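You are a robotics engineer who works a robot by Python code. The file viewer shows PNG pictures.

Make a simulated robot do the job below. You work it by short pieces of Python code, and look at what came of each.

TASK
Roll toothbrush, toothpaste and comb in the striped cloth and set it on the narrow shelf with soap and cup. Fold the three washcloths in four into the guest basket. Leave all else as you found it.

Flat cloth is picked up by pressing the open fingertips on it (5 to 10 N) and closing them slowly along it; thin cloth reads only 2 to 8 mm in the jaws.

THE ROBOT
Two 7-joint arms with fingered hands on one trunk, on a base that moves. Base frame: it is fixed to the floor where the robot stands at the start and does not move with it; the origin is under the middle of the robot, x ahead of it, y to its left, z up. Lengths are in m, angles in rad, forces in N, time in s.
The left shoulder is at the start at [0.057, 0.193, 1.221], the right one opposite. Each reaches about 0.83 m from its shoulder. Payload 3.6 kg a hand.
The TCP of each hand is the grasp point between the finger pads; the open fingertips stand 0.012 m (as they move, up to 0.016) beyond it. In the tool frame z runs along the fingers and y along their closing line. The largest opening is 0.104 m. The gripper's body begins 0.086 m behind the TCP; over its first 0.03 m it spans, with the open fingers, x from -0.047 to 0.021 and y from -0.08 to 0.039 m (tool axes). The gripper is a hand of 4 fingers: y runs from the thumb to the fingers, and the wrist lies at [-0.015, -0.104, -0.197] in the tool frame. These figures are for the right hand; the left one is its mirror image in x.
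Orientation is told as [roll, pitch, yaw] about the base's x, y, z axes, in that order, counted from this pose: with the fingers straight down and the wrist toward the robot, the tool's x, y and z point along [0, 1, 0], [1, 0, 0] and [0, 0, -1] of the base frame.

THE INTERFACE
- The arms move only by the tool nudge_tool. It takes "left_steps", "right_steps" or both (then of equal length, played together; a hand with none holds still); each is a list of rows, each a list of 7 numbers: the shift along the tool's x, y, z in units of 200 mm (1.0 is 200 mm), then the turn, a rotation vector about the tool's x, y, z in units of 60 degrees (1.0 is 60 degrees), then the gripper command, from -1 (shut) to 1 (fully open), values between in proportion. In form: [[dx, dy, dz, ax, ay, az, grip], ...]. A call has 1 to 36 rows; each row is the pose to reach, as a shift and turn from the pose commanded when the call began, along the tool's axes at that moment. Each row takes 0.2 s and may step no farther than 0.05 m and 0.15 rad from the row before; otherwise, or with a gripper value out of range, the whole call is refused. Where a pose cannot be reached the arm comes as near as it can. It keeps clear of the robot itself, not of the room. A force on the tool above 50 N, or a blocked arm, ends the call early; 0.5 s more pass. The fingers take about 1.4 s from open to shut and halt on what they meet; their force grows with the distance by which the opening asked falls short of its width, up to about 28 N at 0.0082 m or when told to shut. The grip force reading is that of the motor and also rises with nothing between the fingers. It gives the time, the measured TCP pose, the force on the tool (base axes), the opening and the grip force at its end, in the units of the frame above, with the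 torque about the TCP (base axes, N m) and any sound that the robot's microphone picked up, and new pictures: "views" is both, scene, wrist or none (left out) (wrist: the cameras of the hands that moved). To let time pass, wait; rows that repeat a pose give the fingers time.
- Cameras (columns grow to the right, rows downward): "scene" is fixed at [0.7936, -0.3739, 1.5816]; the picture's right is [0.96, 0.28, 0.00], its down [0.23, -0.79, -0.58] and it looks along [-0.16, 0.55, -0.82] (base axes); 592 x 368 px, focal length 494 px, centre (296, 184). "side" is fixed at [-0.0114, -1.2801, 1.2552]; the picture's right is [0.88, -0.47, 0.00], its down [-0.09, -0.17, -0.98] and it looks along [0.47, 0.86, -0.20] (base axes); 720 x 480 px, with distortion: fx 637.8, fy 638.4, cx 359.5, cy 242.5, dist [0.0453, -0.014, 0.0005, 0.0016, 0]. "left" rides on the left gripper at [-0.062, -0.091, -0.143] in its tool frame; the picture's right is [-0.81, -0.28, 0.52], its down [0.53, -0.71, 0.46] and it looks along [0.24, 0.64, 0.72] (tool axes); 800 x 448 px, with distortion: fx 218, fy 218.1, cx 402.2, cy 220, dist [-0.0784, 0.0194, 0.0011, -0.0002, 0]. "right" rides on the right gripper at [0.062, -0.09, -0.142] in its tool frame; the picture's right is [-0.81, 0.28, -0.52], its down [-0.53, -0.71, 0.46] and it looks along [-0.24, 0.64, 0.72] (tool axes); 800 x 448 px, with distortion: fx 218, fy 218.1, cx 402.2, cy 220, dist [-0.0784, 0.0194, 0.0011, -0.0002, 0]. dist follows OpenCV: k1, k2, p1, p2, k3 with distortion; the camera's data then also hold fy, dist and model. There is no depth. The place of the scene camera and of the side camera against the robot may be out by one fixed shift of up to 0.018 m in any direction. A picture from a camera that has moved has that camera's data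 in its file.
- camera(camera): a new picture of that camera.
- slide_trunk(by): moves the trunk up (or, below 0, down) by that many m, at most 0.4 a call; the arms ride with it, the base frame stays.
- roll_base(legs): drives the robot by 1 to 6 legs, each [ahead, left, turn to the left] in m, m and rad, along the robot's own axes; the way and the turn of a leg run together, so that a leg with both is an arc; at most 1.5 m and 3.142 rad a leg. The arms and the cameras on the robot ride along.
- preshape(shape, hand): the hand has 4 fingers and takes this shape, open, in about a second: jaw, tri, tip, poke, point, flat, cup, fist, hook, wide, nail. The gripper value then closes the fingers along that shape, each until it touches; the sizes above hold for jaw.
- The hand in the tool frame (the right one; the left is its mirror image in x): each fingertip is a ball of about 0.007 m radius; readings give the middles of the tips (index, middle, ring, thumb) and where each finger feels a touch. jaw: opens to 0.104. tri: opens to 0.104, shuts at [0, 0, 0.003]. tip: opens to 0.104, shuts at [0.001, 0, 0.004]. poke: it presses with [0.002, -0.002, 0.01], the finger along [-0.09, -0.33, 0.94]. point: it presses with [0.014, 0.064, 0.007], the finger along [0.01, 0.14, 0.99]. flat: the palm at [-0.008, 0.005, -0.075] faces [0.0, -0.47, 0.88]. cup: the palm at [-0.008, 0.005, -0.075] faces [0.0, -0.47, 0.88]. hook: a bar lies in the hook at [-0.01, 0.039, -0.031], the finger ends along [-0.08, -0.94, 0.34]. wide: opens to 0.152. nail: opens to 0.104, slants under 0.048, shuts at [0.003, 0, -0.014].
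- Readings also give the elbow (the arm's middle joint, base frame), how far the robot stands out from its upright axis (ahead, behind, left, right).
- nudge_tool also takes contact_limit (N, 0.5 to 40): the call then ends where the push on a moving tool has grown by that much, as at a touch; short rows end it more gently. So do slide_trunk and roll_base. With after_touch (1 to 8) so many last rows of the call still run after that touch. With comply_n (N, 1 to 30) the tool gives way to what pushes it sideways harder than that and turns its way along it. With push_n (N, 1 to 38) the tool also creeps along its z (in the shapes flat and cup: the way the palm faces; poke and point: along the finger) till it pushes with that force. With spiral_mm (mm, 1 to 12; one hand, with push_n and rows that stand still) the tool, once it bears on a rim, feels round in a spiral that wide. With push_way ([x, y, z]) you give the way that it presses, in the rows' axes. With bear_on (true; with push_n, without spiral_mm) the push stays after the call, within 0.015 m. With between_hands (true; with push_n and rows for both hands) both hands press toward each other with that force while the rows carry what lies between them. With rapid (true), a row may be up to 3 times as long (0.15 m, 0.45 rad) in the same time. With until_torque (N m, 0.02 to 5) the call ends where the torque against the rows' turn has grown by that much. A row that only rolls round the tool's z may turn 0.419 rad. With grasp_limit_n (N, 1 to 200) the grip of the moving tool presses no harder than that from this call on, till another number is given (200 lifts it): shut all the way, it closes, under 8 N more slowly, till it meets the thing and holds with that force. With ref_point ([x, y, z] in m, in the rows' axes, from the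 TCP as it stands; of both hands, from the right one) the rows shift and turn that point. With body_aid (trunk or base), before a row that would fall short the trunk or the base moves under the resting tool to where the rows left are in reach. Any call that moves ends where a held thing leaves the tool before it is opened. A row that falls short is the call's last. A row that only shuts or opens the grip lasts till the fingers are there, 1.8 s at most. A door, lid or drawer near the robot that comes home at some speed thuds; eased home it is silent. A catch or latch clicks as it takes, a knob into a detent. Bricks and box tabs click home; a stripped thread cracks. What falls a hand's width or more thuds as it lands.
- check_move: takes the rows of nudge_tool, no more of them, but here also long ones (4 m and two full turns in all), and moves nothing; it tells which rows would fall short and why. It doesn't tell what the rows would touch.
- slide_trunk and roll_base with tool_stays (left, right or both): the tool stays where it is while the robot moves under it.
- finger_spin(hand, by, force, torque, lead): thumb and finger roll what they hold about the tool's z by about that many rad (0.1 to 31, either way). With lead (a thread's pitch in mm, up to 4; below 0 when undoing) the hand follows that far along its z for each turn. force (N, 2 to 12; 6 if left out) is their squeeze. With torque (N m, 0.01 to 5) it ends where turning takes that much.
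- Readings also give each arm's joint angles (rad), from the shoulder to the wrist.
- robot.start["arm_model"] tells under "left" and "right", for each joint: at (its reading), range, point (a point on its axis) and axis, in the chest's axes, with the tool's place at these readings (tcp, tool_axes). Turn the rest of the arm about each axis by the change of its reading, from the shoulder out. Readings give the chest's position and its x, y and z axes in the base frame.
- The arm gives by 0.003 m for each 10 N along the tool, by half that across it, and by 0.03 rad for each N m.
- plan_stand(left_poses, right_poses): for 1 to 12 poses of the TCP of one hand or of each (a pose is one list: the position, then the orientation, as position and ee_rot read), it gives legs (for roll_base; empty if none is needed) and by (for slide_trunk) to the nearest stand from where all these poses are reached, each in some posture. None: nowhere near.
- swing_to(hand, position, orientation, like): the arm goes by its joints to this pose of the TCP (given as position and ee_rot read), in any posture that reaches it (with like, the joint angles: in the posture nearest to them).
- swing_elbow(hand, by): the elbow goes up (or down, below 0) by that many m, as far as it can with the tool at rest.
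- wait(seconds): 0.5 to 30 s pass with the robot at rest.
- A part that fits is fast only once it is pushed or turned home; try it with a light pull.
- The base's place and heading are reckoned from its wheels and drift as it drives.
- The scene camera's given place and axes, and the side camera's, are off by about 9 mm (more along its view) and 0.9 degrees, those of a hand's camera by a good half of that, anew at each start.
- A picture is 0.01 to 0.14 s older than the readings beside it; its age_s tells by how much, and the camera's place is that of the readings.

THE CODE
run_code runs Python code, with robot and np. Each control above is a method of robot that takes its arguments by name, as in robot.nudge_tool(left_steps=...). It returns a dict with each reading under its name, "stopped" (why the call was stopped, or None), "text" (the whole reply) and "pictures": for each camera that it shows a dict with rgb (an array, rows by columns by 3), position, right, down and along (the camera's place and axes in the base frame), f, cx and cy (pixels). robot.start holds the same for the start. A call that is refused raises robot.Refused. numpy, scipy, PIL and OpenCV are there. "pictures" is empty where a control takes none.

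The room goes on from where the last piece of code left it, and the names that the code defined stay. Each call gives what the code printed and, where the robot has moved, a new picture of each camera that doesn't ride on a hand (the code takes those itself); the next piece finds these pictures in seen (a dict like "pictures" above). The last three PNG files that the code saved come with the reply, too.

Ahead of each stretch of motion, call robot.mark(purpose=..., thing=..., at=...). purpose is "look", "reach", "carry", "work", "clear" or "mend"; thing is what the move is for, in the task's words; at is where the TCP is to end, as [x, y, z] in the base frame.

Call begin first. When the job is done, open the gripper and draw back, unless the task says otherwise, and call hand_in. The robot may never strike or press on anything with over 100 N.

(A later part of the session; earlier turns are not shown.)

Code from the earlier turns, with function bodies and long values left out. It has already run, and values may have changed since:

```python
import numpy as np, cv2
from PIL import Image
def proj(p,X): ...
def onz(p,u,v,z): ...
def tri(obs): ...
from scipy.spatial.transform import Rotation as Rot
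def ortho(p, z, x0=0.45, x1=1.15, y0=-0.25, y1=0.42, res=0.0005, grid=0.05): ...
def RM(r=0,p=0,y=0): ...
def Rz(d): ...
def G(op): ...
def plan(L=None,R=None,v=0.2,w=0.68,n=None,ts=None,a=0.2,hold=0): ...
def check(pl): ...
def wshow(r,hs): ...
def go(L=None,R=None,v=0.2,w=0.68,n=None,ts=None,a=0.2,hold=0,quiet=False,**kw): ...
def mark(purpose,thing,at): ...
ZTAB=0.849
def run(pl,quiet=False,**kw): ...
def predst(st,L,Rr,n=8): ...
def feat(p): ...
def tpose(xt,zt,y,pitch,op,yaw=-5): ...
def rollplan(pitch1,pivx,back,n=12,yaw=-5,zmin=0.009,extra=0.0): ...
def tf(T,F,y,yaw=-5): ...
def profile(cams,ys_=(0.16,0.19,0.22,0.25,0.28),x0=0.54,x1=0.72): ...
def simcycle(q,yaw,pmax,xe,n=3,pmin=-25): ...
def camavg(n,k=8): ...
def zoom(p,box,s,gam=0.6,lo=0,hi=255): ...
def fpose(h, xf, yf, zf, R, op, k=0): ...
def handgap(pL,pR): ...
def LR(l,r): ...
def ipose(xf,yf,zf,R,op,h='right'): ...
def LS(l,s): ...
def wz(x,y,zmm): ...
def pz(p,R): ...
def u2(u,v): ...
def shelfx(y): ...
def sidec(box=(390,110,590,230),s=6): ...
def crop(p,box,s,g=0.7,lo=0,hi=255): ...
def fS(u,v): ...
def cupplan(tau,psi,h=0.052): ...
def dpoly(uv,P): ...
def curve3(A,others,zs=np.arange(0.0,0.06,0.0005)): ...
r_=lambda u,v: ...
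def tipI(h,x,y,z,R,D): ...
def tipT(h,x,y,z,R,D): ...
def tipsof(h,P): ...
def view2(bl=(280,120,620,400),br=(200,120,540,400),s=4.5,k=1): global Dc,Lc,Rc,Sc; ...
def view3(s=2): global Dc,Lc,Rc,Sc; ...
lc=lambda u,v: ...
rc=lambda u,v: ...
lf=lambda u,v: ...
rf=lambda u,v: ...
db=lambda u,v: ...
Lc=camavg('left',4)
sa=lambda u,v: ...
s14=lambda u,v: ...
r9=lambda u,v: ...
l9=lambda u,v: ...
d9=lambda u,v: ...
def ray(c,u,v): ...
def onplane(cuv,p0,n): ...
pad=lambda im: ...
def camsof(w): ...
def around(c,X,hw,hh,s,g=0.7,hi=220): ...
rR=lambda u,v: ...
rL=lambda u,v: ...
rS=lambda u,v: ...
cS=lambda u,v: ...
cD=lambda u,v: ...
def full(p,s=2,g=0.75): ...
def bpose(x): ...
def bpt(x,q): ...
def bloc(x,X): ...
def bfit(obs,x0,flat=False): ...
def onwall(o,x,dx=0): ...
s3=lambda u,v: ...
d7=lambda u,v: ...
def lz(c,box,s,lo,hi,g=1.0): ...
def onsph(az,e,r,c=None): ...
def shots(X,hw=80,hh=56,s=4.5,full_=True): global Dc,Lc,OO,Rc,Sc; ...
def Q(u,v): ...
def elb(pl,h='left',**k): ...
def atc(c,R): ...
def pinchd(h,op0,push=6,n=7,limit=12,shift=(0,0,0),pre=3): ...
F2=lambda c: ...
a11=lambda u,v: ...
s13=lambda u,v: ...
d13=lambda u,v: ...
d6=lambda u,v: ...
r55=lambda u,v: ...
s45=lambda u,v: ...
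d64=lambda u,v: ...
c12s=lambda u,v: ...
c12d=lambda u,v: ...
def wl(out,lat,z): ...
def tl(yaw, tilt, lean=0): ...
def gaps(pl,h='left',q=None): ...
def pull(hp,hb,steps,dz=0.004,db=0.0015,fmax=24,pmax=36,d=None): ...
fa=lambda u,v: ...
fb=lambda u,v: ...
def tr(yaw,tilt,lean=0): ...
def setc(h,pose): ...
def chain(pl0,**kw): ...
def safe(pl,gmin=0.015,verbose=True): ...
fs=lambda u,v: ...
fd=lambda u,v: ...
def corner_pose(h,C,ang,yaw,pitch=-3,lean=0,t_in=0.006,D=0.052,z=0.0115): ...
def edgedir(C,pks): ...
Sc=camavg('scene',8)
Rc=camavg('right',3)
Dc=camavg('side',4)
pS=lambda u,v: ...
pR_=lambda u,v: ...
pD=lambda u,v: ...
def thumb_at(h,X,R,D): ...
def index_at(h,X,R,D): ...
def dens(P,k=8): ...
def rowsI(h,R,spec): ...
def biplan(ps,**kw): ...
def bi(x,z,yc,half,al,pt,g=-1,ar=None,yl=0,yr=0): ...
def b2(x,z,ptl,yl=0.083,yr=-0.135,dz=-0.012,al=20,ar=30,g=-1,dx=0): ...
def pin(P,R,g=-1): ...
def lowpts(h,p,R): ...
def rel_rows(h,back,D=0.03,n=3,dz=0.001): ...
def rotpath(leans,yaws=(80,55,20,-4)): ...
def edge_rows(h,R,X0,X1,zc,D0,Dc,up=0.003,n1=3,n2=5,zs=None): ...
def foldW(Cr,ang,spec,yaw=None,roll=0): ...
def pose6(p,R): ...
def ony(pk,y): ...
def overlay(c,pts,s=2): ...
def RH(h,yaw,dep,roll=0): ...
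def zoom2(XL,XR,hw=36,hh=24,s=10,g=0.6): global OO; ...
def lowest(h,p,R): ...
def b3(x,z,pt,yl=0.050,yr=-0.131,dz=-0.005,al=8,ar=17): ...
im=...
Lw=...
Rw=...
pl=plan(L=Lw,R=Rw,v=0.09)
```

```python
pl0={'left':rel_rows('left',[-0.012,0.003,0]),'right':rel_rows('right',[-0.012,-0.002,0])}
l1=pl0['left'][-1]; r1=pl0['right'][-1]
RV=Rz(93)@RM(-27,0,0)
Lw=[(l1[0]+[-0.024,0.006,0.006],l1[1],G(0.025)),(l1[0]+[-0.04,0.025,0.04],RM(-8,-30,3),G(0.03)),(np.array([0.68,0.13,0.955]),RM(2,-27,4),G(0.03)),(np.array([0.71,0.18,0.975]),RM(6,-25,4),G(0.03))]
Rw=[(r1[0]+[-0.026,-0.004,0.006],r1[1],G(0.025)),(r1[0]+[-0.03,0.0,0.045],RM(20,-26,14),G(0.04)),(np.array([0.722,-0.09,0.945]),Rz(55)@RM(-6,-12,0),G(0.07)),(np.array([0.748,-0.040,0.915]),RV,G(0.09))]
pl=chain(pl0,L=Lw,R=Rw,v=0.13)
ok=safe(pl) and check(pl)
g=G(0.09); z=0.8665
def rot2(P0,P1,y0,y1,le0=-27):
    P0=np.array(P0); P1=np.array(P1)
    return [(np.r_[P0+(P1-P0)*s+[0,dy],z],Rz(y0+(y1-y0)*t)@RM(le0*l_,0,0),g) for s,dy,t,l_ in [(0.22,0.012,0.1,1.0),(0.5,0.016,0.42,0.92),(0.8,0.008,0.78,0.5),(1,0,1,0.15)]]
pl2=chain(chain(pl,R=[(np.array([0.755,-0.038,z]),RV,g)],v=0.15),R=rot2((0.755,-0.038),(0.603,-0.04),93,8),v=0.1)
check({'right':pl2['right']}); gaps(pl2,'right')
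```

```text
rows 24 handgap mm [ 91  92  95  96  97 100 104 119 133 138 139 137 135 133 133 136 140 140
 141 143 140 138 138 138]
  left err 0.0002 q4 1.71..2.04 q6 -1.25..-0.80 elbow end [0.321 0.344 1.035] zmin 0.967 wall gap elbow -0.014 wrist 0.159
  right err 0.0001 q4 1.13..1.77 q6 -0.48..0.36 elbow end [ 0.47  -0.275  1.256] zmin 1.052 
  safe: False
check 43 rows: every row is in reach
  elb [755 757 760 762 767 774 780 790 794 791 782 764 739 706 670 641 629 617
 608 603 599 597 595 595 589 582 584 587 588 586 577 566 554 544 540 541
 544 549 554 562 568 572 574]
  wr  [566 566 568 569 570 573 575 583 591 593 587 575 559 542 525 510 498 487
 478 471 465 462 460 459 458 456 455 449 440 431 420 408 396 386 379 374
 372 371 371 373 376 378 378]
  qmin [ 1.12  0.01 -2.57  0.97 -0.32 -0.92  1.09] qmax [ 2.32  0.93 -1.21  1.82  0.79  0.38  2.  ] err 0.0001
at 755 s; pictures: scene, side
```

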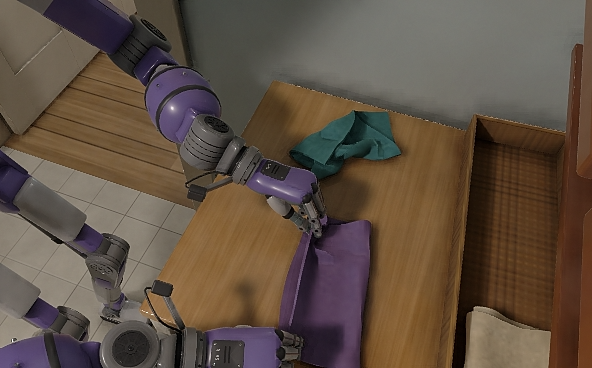

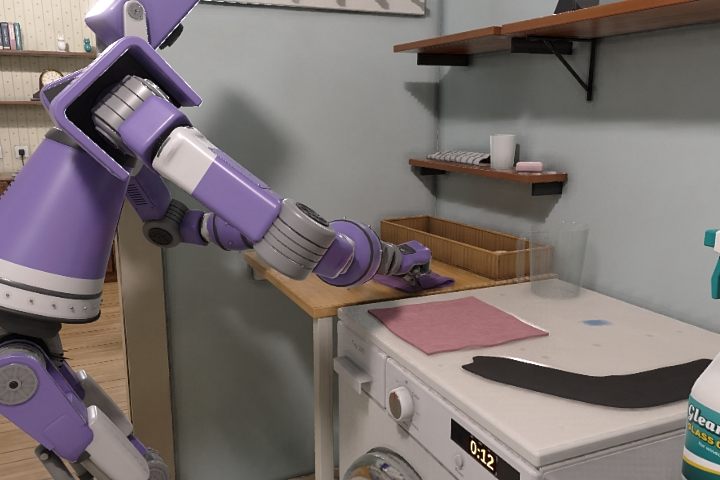

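```python
import time, inspect
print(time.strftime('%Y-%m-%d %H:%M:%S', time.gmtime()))
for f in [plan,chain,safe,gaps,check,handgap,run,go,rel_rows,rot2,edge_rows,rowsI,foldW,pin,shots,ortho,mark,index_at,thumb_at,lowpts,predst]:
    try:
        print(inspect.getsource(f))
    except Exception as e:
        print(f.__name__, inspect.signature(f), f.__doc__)
print(wshow() if callable(wshow) else '')
print(Lw)
print(Rw)
```

```text
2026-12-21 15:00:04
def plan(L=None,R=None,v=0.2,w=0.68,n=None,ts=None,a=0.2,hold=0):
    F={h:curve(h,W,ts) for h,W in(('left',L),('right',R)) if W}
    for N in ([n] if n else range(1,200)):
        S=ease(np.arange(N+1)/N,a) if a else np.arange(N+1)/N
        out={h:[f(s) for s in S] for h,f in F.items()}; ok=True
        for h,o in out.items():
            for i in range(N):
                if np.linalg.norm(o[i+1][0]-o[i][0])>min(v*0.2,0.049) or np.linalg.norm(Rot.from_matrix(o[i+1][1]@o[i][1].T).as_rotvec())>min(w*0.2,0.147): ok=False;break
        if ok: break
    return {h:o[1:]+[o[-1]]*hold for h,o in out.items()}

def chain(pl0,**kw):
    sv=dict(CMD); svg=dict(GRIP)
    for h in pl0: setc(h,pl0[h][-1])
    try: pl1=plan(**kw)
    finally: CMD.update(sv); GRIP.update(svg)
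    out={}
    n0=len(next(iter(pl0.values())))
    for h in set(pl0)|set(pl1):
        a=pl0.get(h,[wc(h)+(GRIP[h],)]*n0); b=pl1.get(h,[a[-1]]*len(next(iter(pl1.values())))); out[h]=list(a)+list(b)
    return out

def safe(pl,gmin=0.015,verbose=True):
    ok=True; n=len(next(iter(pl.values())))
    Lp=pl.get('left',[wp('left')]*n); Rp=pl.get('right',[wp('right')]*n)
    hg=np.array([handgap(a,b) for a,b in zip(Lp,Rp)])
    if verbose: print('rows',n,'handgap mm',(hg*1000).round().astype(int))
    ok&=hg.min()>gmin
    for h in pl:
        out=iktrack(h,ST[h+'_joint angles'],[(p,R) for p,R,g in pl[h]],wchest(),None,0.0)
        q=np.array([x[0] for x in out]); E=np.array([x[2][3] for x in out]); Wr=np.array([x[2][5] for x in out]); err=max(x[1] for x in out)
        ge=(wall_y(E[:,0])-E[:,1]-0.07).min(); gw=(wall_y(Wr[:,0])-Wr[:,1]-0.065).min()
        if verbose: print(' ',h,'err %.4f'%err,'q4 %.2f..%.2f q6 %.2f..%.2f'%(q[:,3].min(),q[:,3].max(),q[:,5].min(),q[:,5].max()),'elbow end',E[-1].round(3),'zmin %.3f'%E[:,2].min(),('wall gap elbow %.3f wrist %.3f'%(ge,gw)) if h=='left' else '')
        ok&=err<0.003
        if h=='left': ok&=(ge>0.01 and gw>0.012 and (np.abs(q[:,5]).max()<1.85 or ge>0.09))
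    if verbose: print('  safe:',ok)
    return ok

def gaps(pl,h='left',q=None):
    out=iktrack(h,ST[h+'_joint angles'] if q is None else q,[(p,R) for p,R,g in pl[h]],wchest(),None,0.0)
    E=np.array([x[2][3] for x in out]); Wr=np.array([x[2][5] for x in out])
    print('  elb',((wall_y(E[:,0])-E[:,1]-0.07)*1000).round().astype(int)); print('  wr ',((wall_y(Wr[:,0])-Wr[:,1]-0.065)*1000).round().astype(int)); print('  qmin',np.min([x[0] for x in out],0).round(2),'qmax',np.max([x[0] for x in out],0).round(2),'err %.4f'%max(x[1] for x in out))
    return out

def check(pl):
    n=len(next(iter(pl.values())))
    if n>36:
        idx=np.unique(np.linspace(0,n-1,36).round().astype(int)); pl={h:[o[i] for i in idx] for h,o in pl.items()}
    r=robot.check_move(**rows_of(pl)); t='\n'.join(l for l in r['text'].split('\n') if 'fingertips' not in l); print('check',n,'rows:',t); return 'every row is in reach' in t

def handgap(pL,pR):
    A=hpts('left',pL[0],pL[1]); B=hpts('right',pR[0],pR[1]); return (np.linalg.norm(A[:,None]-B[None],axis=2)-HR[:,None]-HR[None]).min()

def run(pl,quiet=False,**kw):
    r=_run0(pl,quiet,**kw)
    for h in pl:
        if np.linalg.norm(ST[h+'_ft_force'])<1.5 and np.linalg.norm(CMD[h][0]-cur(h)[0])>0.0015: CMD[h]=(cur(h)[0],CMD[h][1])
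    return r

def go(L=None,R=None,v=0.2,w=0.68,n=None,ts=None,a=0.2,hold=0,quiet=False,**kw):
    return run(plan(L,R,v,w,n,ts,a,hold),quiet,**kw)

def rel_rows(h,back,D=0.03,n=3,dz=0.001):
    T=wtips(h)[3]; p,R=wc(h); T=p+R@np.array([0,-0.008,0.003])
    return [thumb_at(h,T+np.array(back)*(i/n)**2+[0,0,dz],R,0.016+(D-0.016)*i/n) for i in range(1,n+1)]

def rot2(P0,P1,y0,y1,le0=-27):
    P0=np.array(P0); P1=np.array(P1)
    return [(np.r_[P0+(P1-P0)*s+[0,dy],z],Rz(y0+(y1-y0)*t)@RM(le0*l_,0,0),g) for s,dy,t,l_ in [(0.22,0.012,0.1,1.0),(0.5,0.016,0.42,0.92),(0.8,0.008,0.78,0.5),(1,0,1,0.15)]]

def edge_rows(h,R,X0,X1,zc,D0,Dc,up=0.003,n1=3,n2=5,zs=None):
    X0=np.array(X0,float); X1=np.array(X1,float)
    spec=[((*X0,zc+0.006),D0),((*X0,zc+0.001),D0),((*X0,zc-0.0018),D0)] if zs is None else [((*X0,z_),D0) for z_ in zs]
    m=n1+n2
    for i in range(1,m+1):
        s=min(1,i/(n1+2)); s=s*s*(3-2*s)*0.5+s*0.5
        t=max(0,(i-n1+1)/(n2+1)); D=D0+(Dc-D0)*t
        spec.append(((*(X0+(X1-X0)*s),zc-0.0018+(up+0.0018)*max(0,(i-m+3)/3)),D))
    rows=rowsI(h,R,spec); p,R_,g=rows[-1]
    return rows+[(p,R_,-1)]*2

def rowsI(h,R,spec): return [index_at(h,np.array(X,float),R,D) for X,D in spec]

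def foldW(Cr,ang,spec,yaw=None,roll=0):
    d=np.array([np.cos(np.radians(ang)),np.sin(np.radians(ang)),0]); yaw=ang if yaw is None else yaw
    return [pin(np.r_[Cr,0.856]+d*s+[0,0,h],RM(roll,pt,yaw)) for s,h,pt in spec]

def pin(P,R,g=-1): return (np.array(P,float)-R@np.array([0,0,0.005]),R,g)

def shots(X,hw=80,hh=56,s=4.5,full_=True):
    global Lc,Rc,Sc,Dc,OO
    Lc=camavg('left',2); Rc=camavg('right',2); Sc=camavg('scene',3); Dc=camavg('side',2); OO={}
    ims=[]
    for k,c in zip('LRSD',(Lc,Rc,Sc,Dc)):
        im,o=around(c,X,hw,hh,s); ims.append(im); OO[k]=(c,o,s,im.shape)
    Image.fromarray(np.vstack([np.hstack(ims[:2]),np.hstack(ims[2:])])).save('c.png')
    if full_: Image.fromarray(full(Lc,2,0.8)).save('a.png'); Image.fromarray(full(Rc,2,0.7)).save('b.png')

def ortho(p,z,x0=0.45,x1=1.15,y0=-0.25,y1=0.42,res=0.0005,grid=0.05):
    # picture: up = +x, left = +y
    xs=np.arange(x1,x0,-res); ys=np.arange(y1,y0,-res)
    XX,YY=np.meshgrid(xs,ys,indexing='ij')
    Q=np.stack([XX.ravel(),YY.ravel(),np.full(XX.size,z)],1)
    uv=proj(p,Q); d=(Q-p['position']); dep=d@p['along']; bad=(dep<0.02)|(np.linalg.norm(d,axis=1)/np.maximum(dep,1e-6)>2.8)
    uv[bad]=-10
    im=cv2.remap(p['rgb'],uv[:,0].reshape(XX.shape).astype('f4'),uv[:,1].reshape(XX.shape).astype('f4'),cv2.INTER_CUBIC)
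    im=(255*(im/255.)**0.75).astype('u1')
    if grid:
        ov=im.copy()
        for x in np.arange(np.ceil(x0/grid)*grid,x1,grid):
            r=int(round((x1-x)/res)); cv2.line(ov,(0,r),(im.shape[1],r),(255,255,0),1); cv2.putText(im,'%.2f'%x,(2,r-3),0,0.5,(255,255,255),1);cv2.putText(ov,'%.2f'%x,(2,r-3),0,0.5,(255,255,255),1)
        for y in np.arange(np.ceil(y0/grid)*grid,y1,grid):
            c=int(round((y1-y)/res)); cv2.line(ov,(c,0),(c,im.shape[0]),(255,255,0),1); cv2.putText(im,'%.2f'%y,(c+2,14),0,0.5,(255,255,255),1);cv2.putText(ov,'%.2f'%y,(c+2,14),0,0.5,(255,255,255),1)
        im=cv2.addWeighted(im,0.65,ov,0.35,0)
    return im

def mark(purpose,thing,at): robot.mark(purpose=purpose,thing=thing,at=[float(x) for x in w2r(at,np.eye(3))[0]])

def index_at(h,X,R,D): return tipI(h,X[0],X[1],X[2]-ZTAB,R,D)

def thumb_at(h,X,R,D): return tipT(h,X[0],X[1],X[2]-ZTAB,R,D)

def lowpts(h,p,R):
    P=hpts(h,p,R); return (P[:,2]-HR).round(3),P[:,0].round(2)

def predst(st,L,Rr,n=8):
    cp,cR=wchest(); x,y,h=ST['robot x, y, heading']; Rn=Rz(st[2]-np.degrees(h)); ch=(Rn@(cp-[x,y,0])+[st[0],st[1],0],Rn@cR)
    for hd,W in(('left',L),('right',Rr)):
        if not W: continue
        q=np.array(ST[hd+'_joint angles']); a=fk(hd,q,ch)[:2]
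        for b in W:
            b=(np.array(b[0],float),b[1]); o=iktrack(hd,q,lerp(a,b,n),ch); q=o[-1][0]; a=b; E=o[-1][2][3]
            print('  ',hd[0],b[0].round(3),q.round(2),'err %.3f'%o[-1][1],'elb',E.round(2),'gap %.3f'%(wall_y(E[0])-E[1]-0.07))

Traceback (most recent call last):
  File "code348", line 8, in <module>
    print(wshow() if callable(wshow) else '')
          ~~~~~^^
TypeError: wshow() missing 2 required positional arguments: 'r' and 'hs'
at 755 s; pictures: none, as the robot has not moved
```

```python
def pw(W):
    for p,R,g in W: print(np.round(p,3), np.degrees(Rot.from_matrix(R@RM(0,0,0).T).as_euler('xyz')).round(0), round(float(g),2))
pw(Lw); print(); pw(Rw)
shots((0.75,-0.04,0.86),hw=130,hh=90,s=2.8)
```

```text
[0.681 0.044 0.887] [-12. -32.   3.] -0.52
[0.665 0.063 0.921] [ -8. -30.   3.] -0.42
[0.68  0.13  0.955] [  2. -27.   4.] -0.42
[0.71  0.18  0.975] [  6. -25.   4.] -0.42

[ 0.698 -0.155  0.885] [ 22. -32.   3.] -0.52
[ 0.694 -0.151  0.924] [ 20. -26.  14.] -0.23
[ 0.722 -0.09   0.945] [ -6. -12.  55.] 0.35
[ 0.748 -0.04   0.915] [-27.   0.  93.] 0.73
at 755 s; pictures: c.png, a.png, b.png
```

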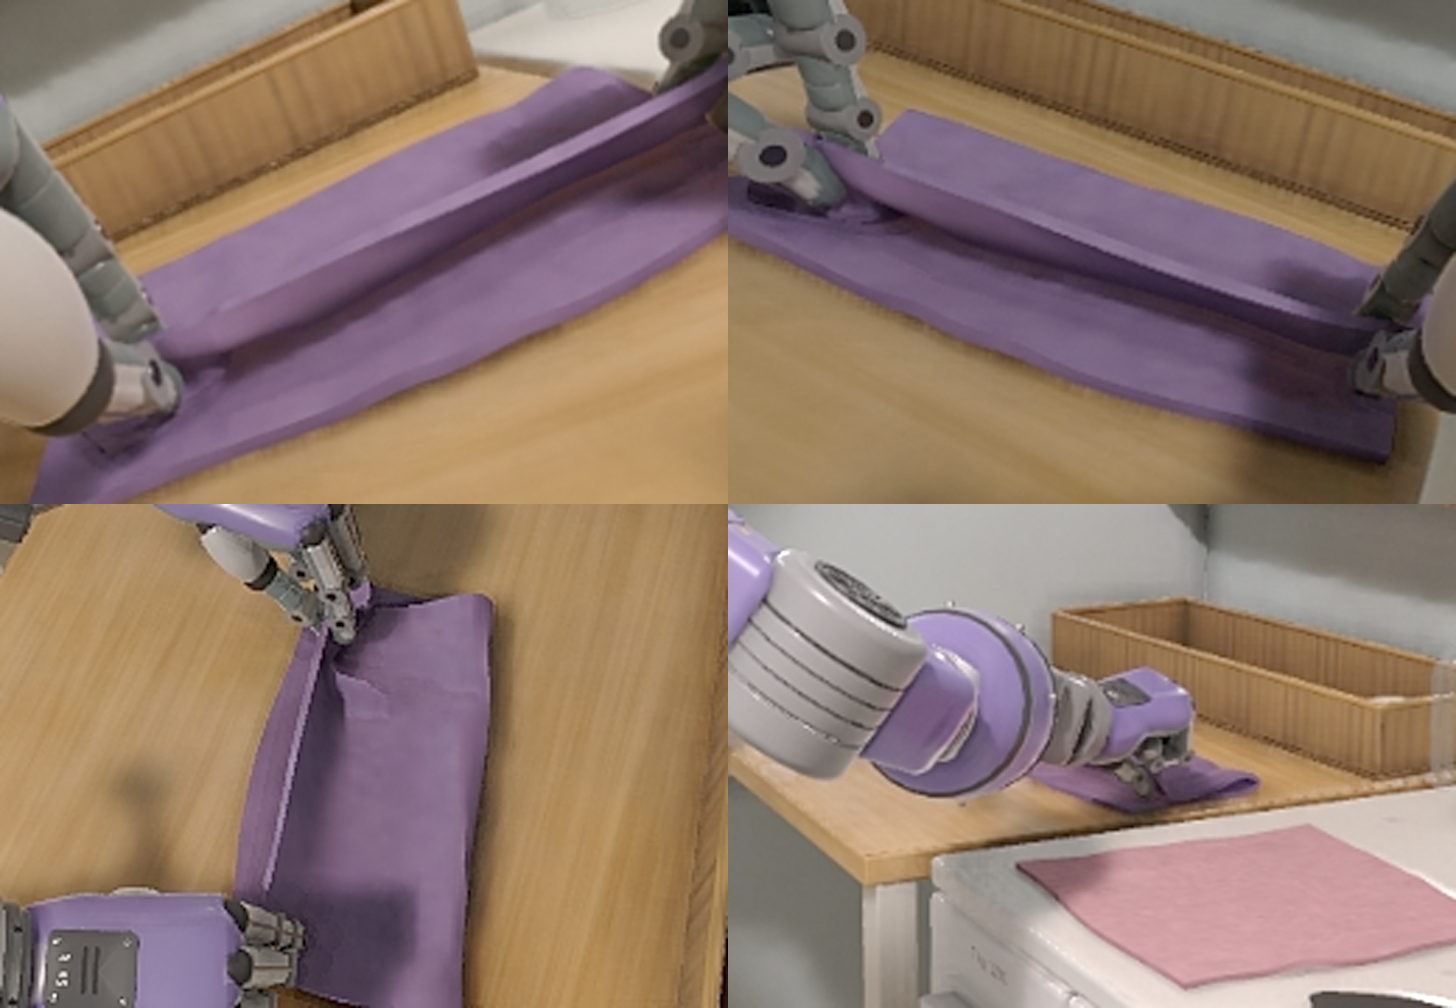

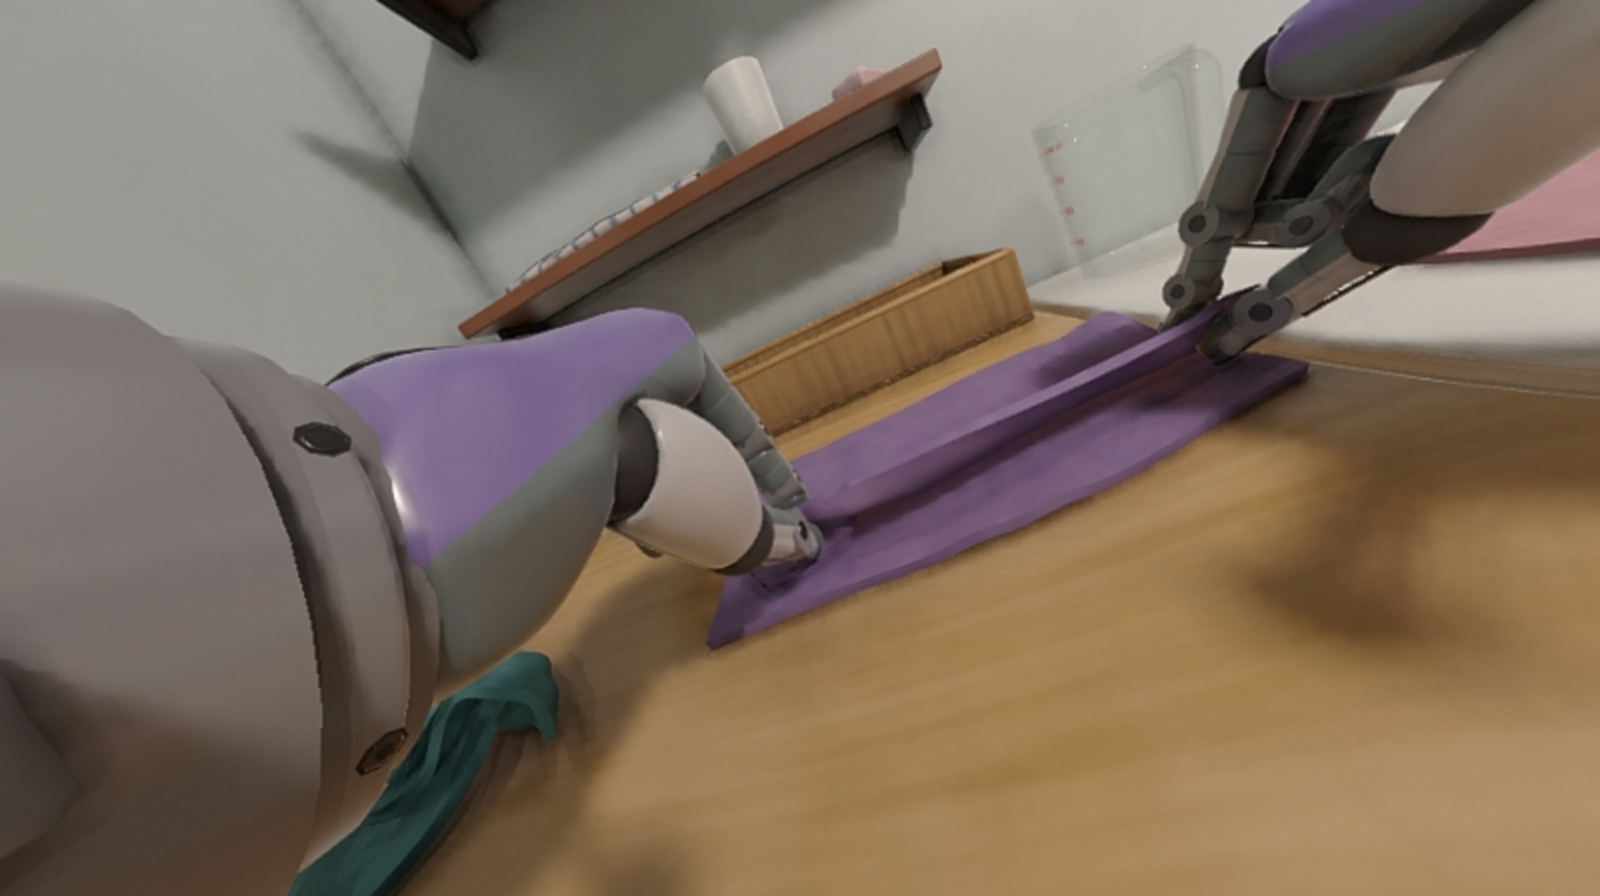

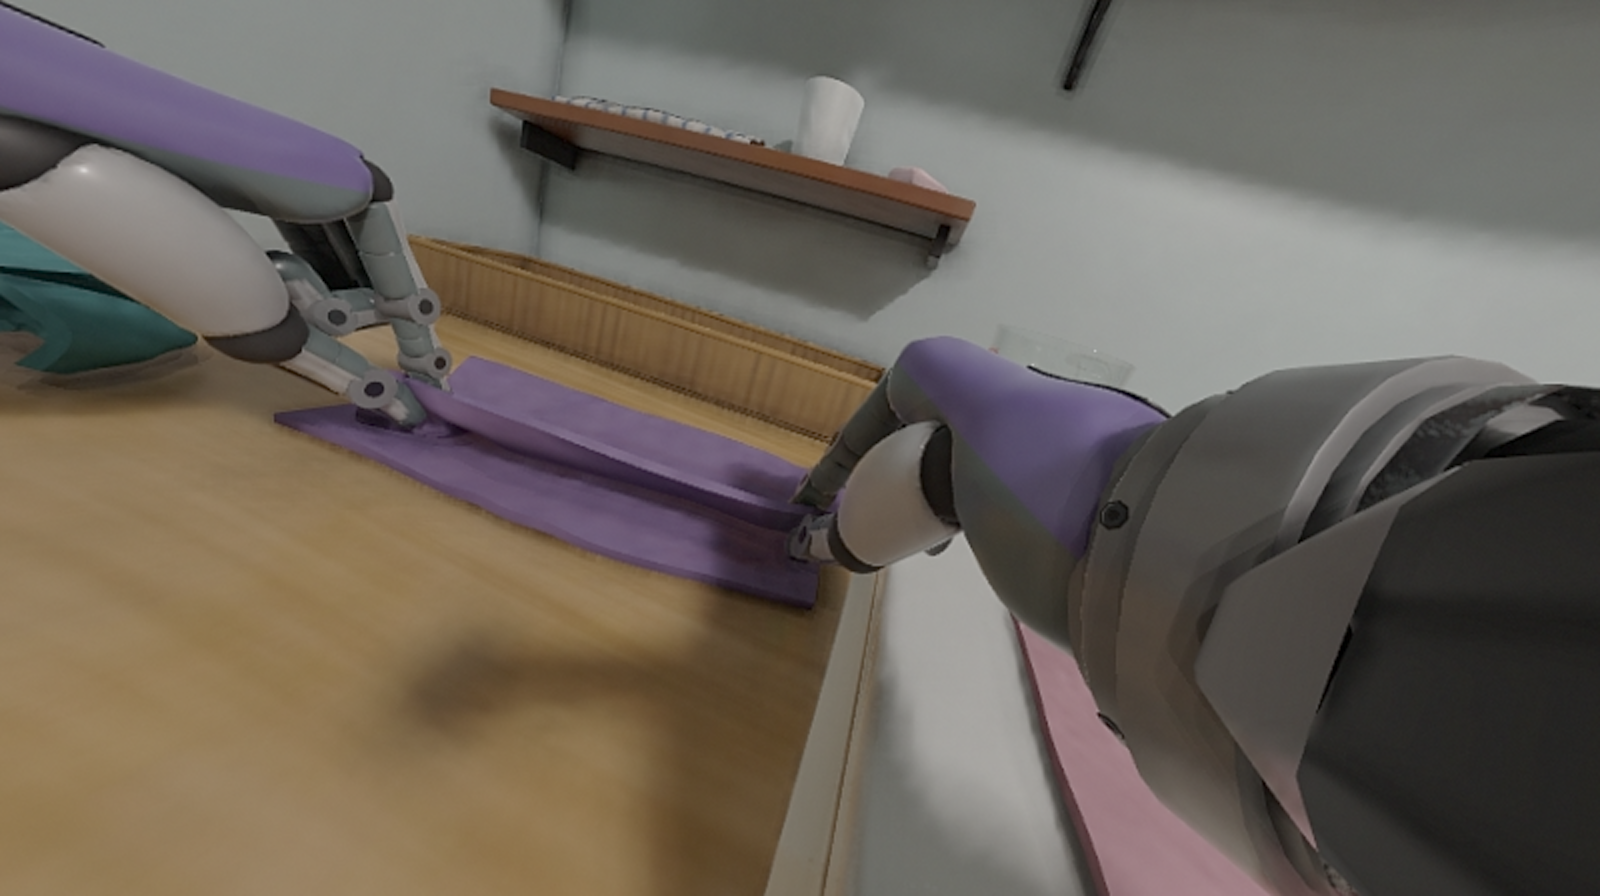

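```python
zoom2((0.712,0.05,0.865),(0.73,-0.14,0.868),hw=50,hh=34,s=7)
Image.fromarray(np.hstack([lz(Sc,(150,60,260,170),7,10,170),])).save('a.png')
for park,Rp in [((0.72,0.15,0.975),RM(8,-25,14)),((0.70,0.14,0.975),RM(10,-25,18)),((0.74,0.17,0.975),RM(10,-25,18)),((0.70,0.15,0.99),RM(14,-25,10))]:
    Lw2=[Lw[0],(np.array([0.665,0.06,0.921]),RM(-6,-30,6),Lw[1][2]),(np.array([0.675,0.11,0.955]),RM(4,-27,12),Lw[1][2]),(np.array(park),Rp,Lw[1][2])]
    pl=chain(pl0,L=Lw2,R=Rw,v=0.13); safe(pl)
print(proj(Sc,np.array([[0.712,0.05,0.865]])))
```

```text
rows 24 handgap mm [ 91  92  95  96  97 100 104 118 131 131 125 118 110 103  99  97  97  98
 100  97  89  85  83  82]
  left err 0.0001 q4 1.71..2.02 q6 -1.49..-0.80 elbow end [0.351 0.279 1.009] zmin 0.967 wall gap elbow 0.041 wrist 0.225
  right err 0.0001 q4 1.13..1.77 q6 -0.48..0.36 elbow end [ 0.47  -0.275  1.256] zmin 1.052 
  safe: True
rows 24 handgap mm [ 91  92  95  96  97 100 104 118 132 132 127 120 112 106 102  99  97  95
  94  95  89  83  80  79]
  left err 0.0002 q4 1.71..2.03 q6 -1.61..-0.80 elbow end [0.353 0.263 1.002] zmin 0.967 wall gap elbow 0.041 wrist 0.233
  right err 0.0001 q4 1.13..1.77 q6 -0.48..0.36 elbow end [ 0.47  -0.275  1.256] zmin 1.052 
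  safe: True
rows 24 handgap mm [ 91  92  95  96  98 100 104 118 129 128 123 117 110 104 100  99  98  99
  95  83  73  68  65  65]
  left err 0.0002 q4 1.71..2.03 q6 -1.52..-0.80 elbow end [0.364 0.27  1.016] zmin 0.967 wall gap elbow 0.041 wrist 0.221
  right err 0.0001 q4 1.13..1.77 q6 -0.48..0.36 elbow end [ 0.47  -0.275  1.256] zmin 1.052 
  safe: True
rows 24 handgap mm [ 91  92  95  96  97 100 104 118 131 131 126 118 111 104  99  97  97  98
 101 106 102 100 100 100]
  left err 0.0001 q4 1.71..2.02 q6 -1.56..-0.80 elbow end [0.351 0.285 1.013] zmin 0.967 wall gap elbow 0.041 wrist 0.233
  right err 0.0001 q4 1.13..1.77 q6 -0.48..0.36 elbow end [ 0.47  -0.275  1.256] zmin 1.052 
  safe: True
[[317.47847156 227.71246341]]
at 755 s; pictures: c.png, a.png
```

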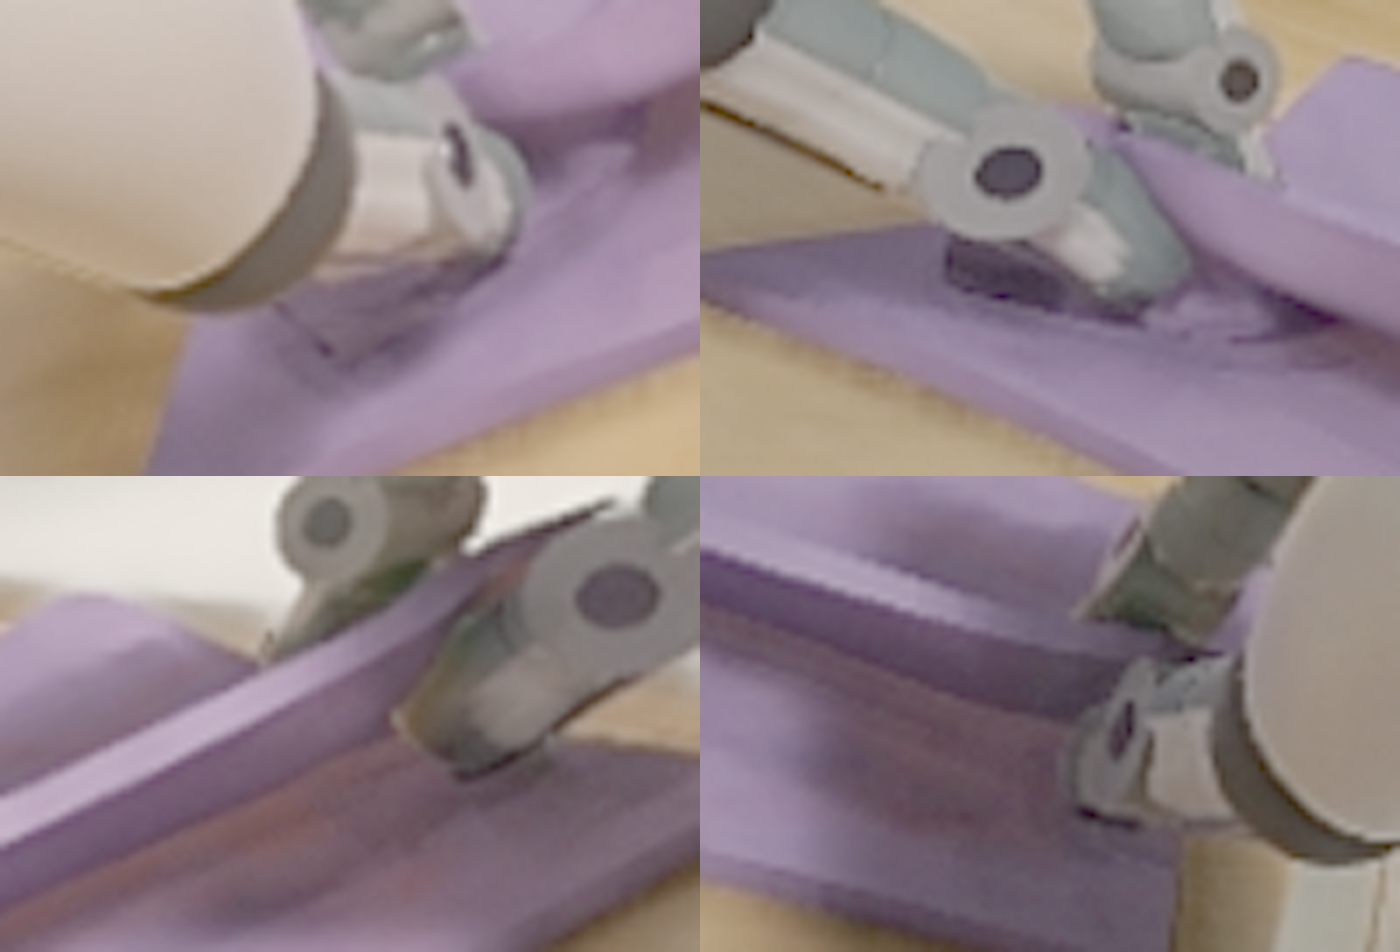

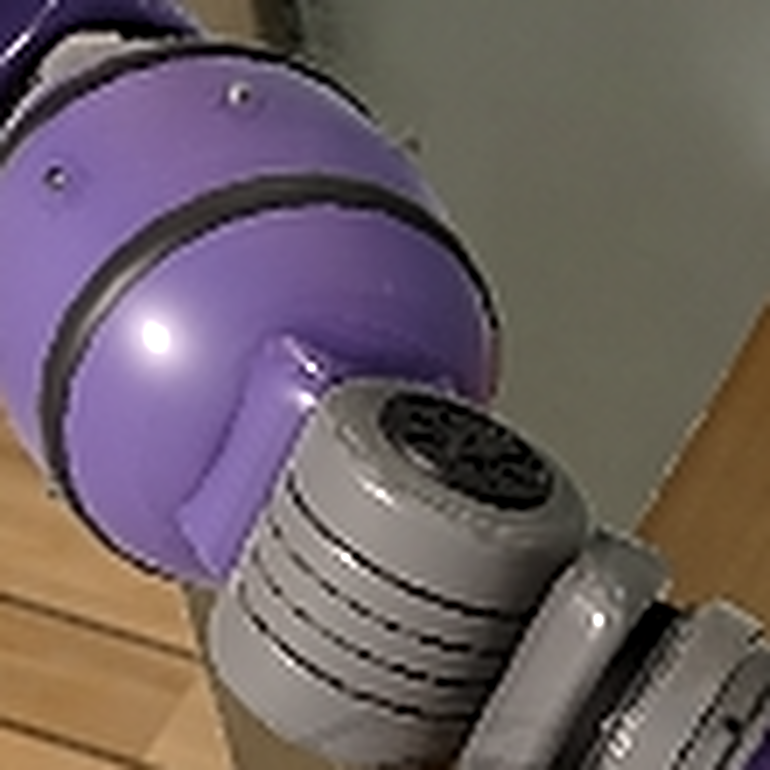

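```python
Lw2=[Lw[0],(np.array([0.665,0.06,0.921]),RM(-6,-30,6),Lw[1][2]),(np.array([0.675,0.11,0.955]),RM(4,-27,11),Lw[1][2]),(np.array([0.70,0.15,0.985]),RM(12,-25,12),Lw[1][2])]
pl=chain(pl0,L=Lw2,R=Rw,v=0.13)
if safe(pl) and check(pl):
    mark('clear','purple washcloth',(0.748,-0.04,0.915))
    r=run(pl)
    shots((0.75,-0.04,0.86),hw=130,hh=90,s=2.8)
```

```text
rows 24 handgap mm [ 91  92  95  96  97 100 104 118 131 131 126 119 112 106 101 100  99  99
 102 106 101  99  98  97]
  left err 0.0001 q4 1.71..2.02 q6 -1.55..-0.80 elbow end [0.349 0.284 1.01 ] zmin 0.967 wall gap elbow 0.041 wrist 0.233
  right err 0.0001 q4 1.13..1.77 q6 -0.48..0.36 elbow end [ 0.47  -0.275  1.256] zmin 1.052 
  safe: True
check 24 rows: every row is in reach
t 760.5 stopped: None
  l [0.6991 0.1513 0.9853] rpy [ 12.1 -25.1  11.8] F [0.1, -0.2, 0.0] op 0.0286 gf 0.0 elb [0.346 0.284 1.01 ] q [ 1.04  0.5  -0.71  1.94 -0.17 -1.56  0.83]
  r [ 0.7486 -0.0401  0.9165] rpy [-27.1  -0.2  93.1] F [0.4, 0.0, -0.5] op 0.0885 gf 0.0 elb [ 0.473 -0.286  1.249] q [ 2.13  0.22 -2.39  1.14 -0.11  0.36  1.26]
  | left joints allow a turn about the tool's z of: [4.189, -2.094]
  | right joints allow a turn about the tool's z of: [1.92, -0.873]
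at 760 s; pictures: scene, side, c.png, a.png, b.png
```

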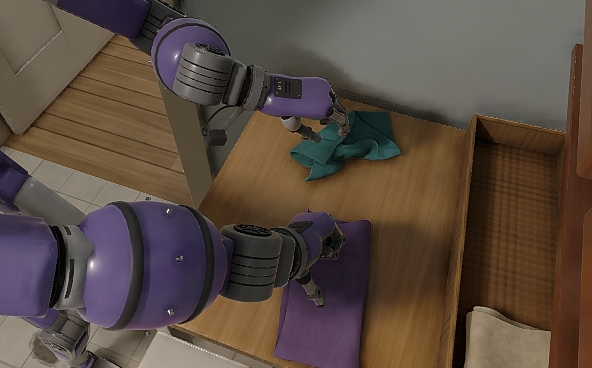

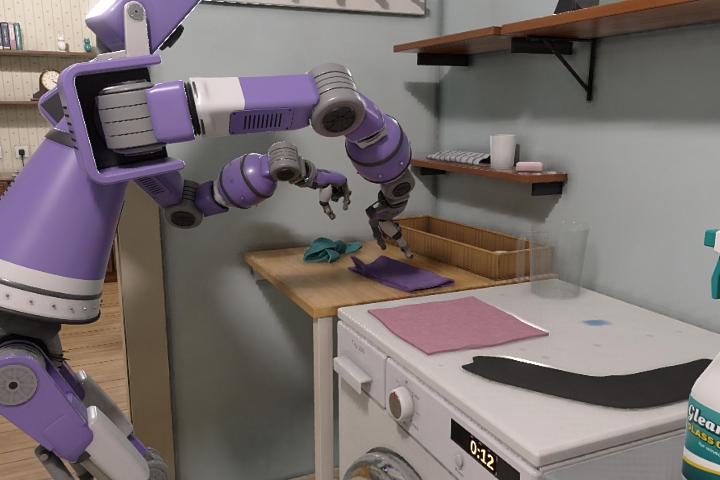

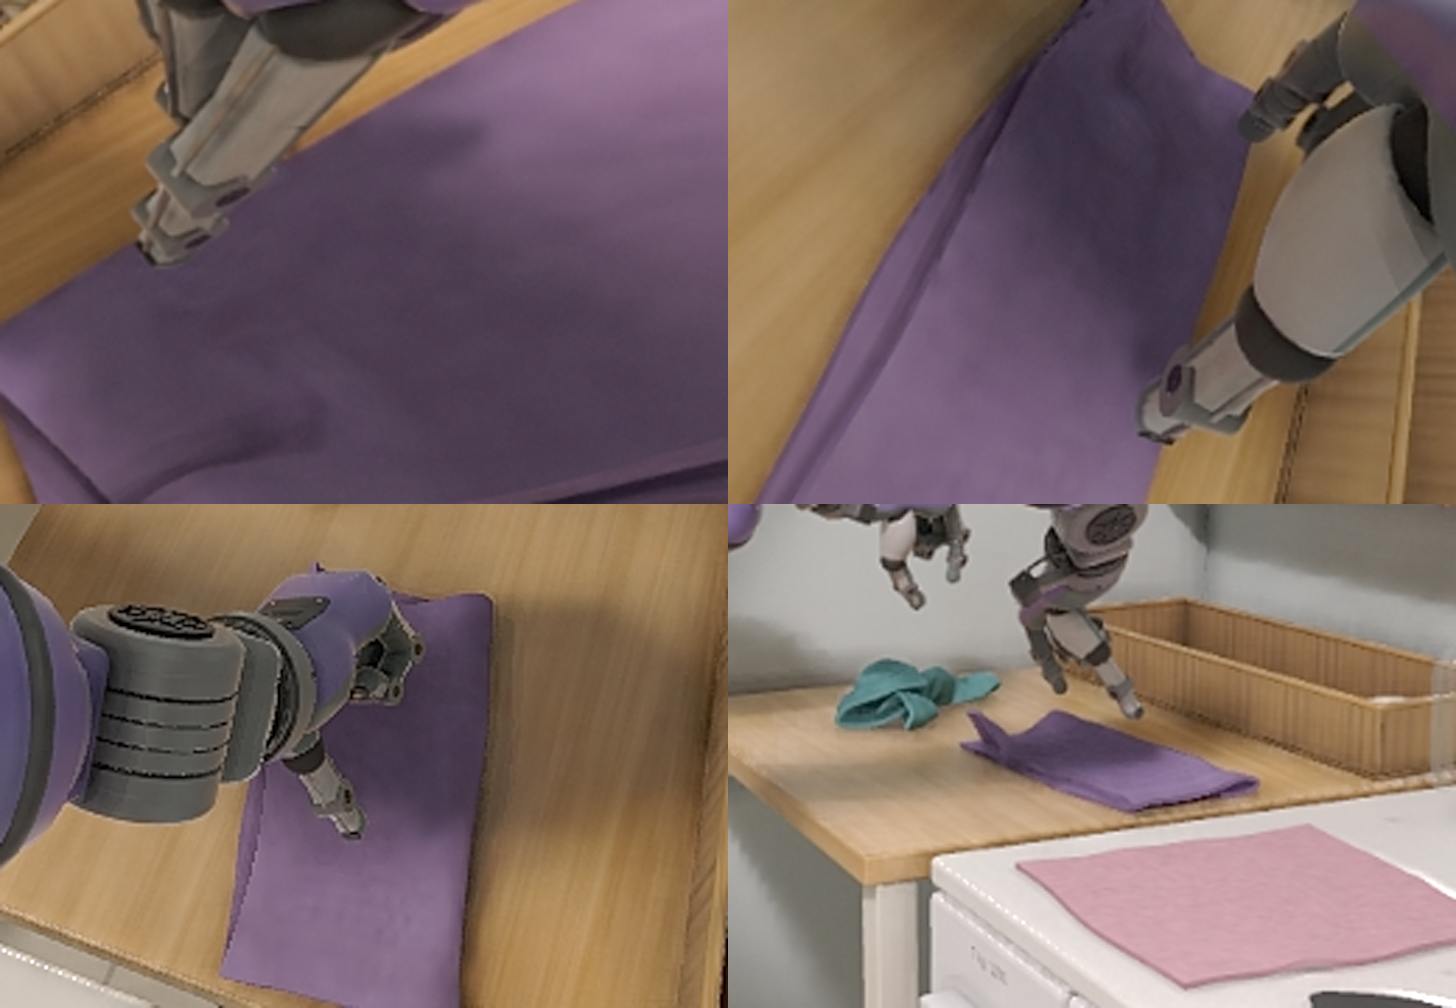

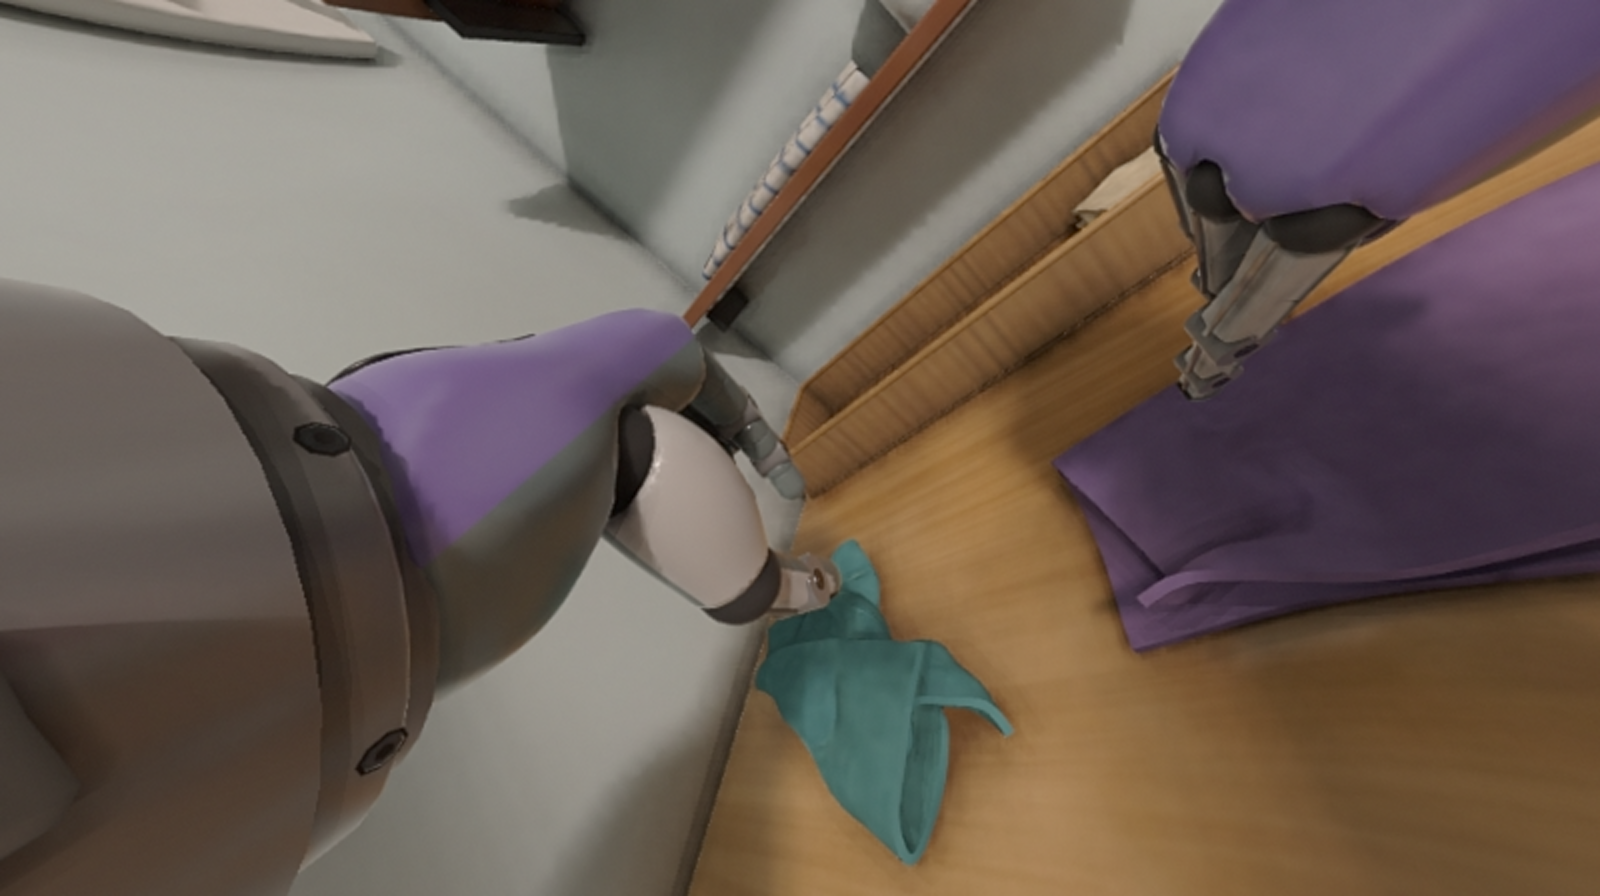

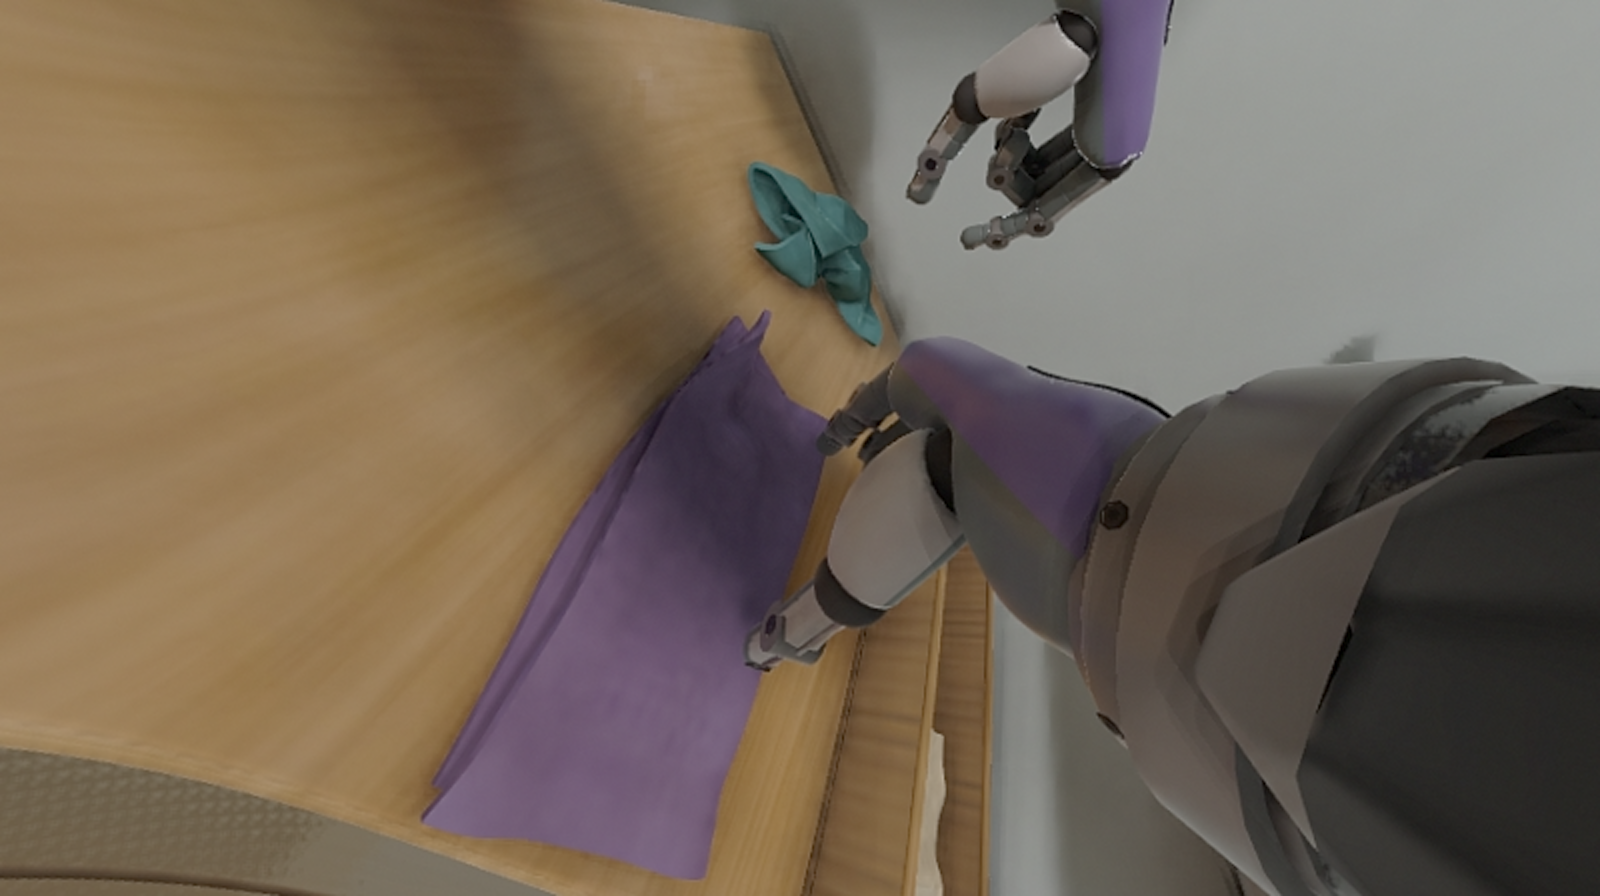

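```python
im1=lz(Lc,(510,200,700,340),7,20,150,0.8); im2=lz(Rc,(330,140,430,230),7,15,130,0.8); im3=lz(Dc,(340,245,440,295),7,20,190,0.8)
Image.fromarray(im1).save('a.png'); Image.fromarray(np.vstack([im2,im3])).save('b.png')
print(tri([F2(Lc)(1141,600),F2(Rc)(767,313)]))
print(tri([F2(Lc)(1138,650),F2(Rc)(737,318)]))
for uv in [(1057,465),(1138,650),(1165,575),(1310,500),(1290,545)]: print(onz(*F2(Lc)(*uv),0.858).round(3))
for uv in [(424,820),(434,785),(703,878),(825,420)]: print(onz(*F2(Rc)(*uv),0.858).round(3))
Image.fromarray(np.hstack([ortho(Lc,0.858,0.65,0.86,-0.06,0.12,0.0003),ortho(Rc,0.858,0.65,0.86,-0.19,0.12,0.0003)])).save('c.png')
```

```text
(array([0.69053751, 0.06806679, 0.883823  ]), [0.4, 0.4])
(array([0.68965722, 0.08225392, 0.85322068]), [1.2, 1.2])
[0.8   0.084 0.858]
[0.686 0.081 0.858]
[0.713 0.06  0.858]
[0.724 0.005 0.858]
[0.709 0.019 0.858]
[ 0.709 -0.166  0.858]
[ 0.705 -0.159  0.858]
[ 0.831 -0.161  0.858]
[0.795 0.102 0.858]
at 760 s; pictures: a.png, b.png, c.png
```

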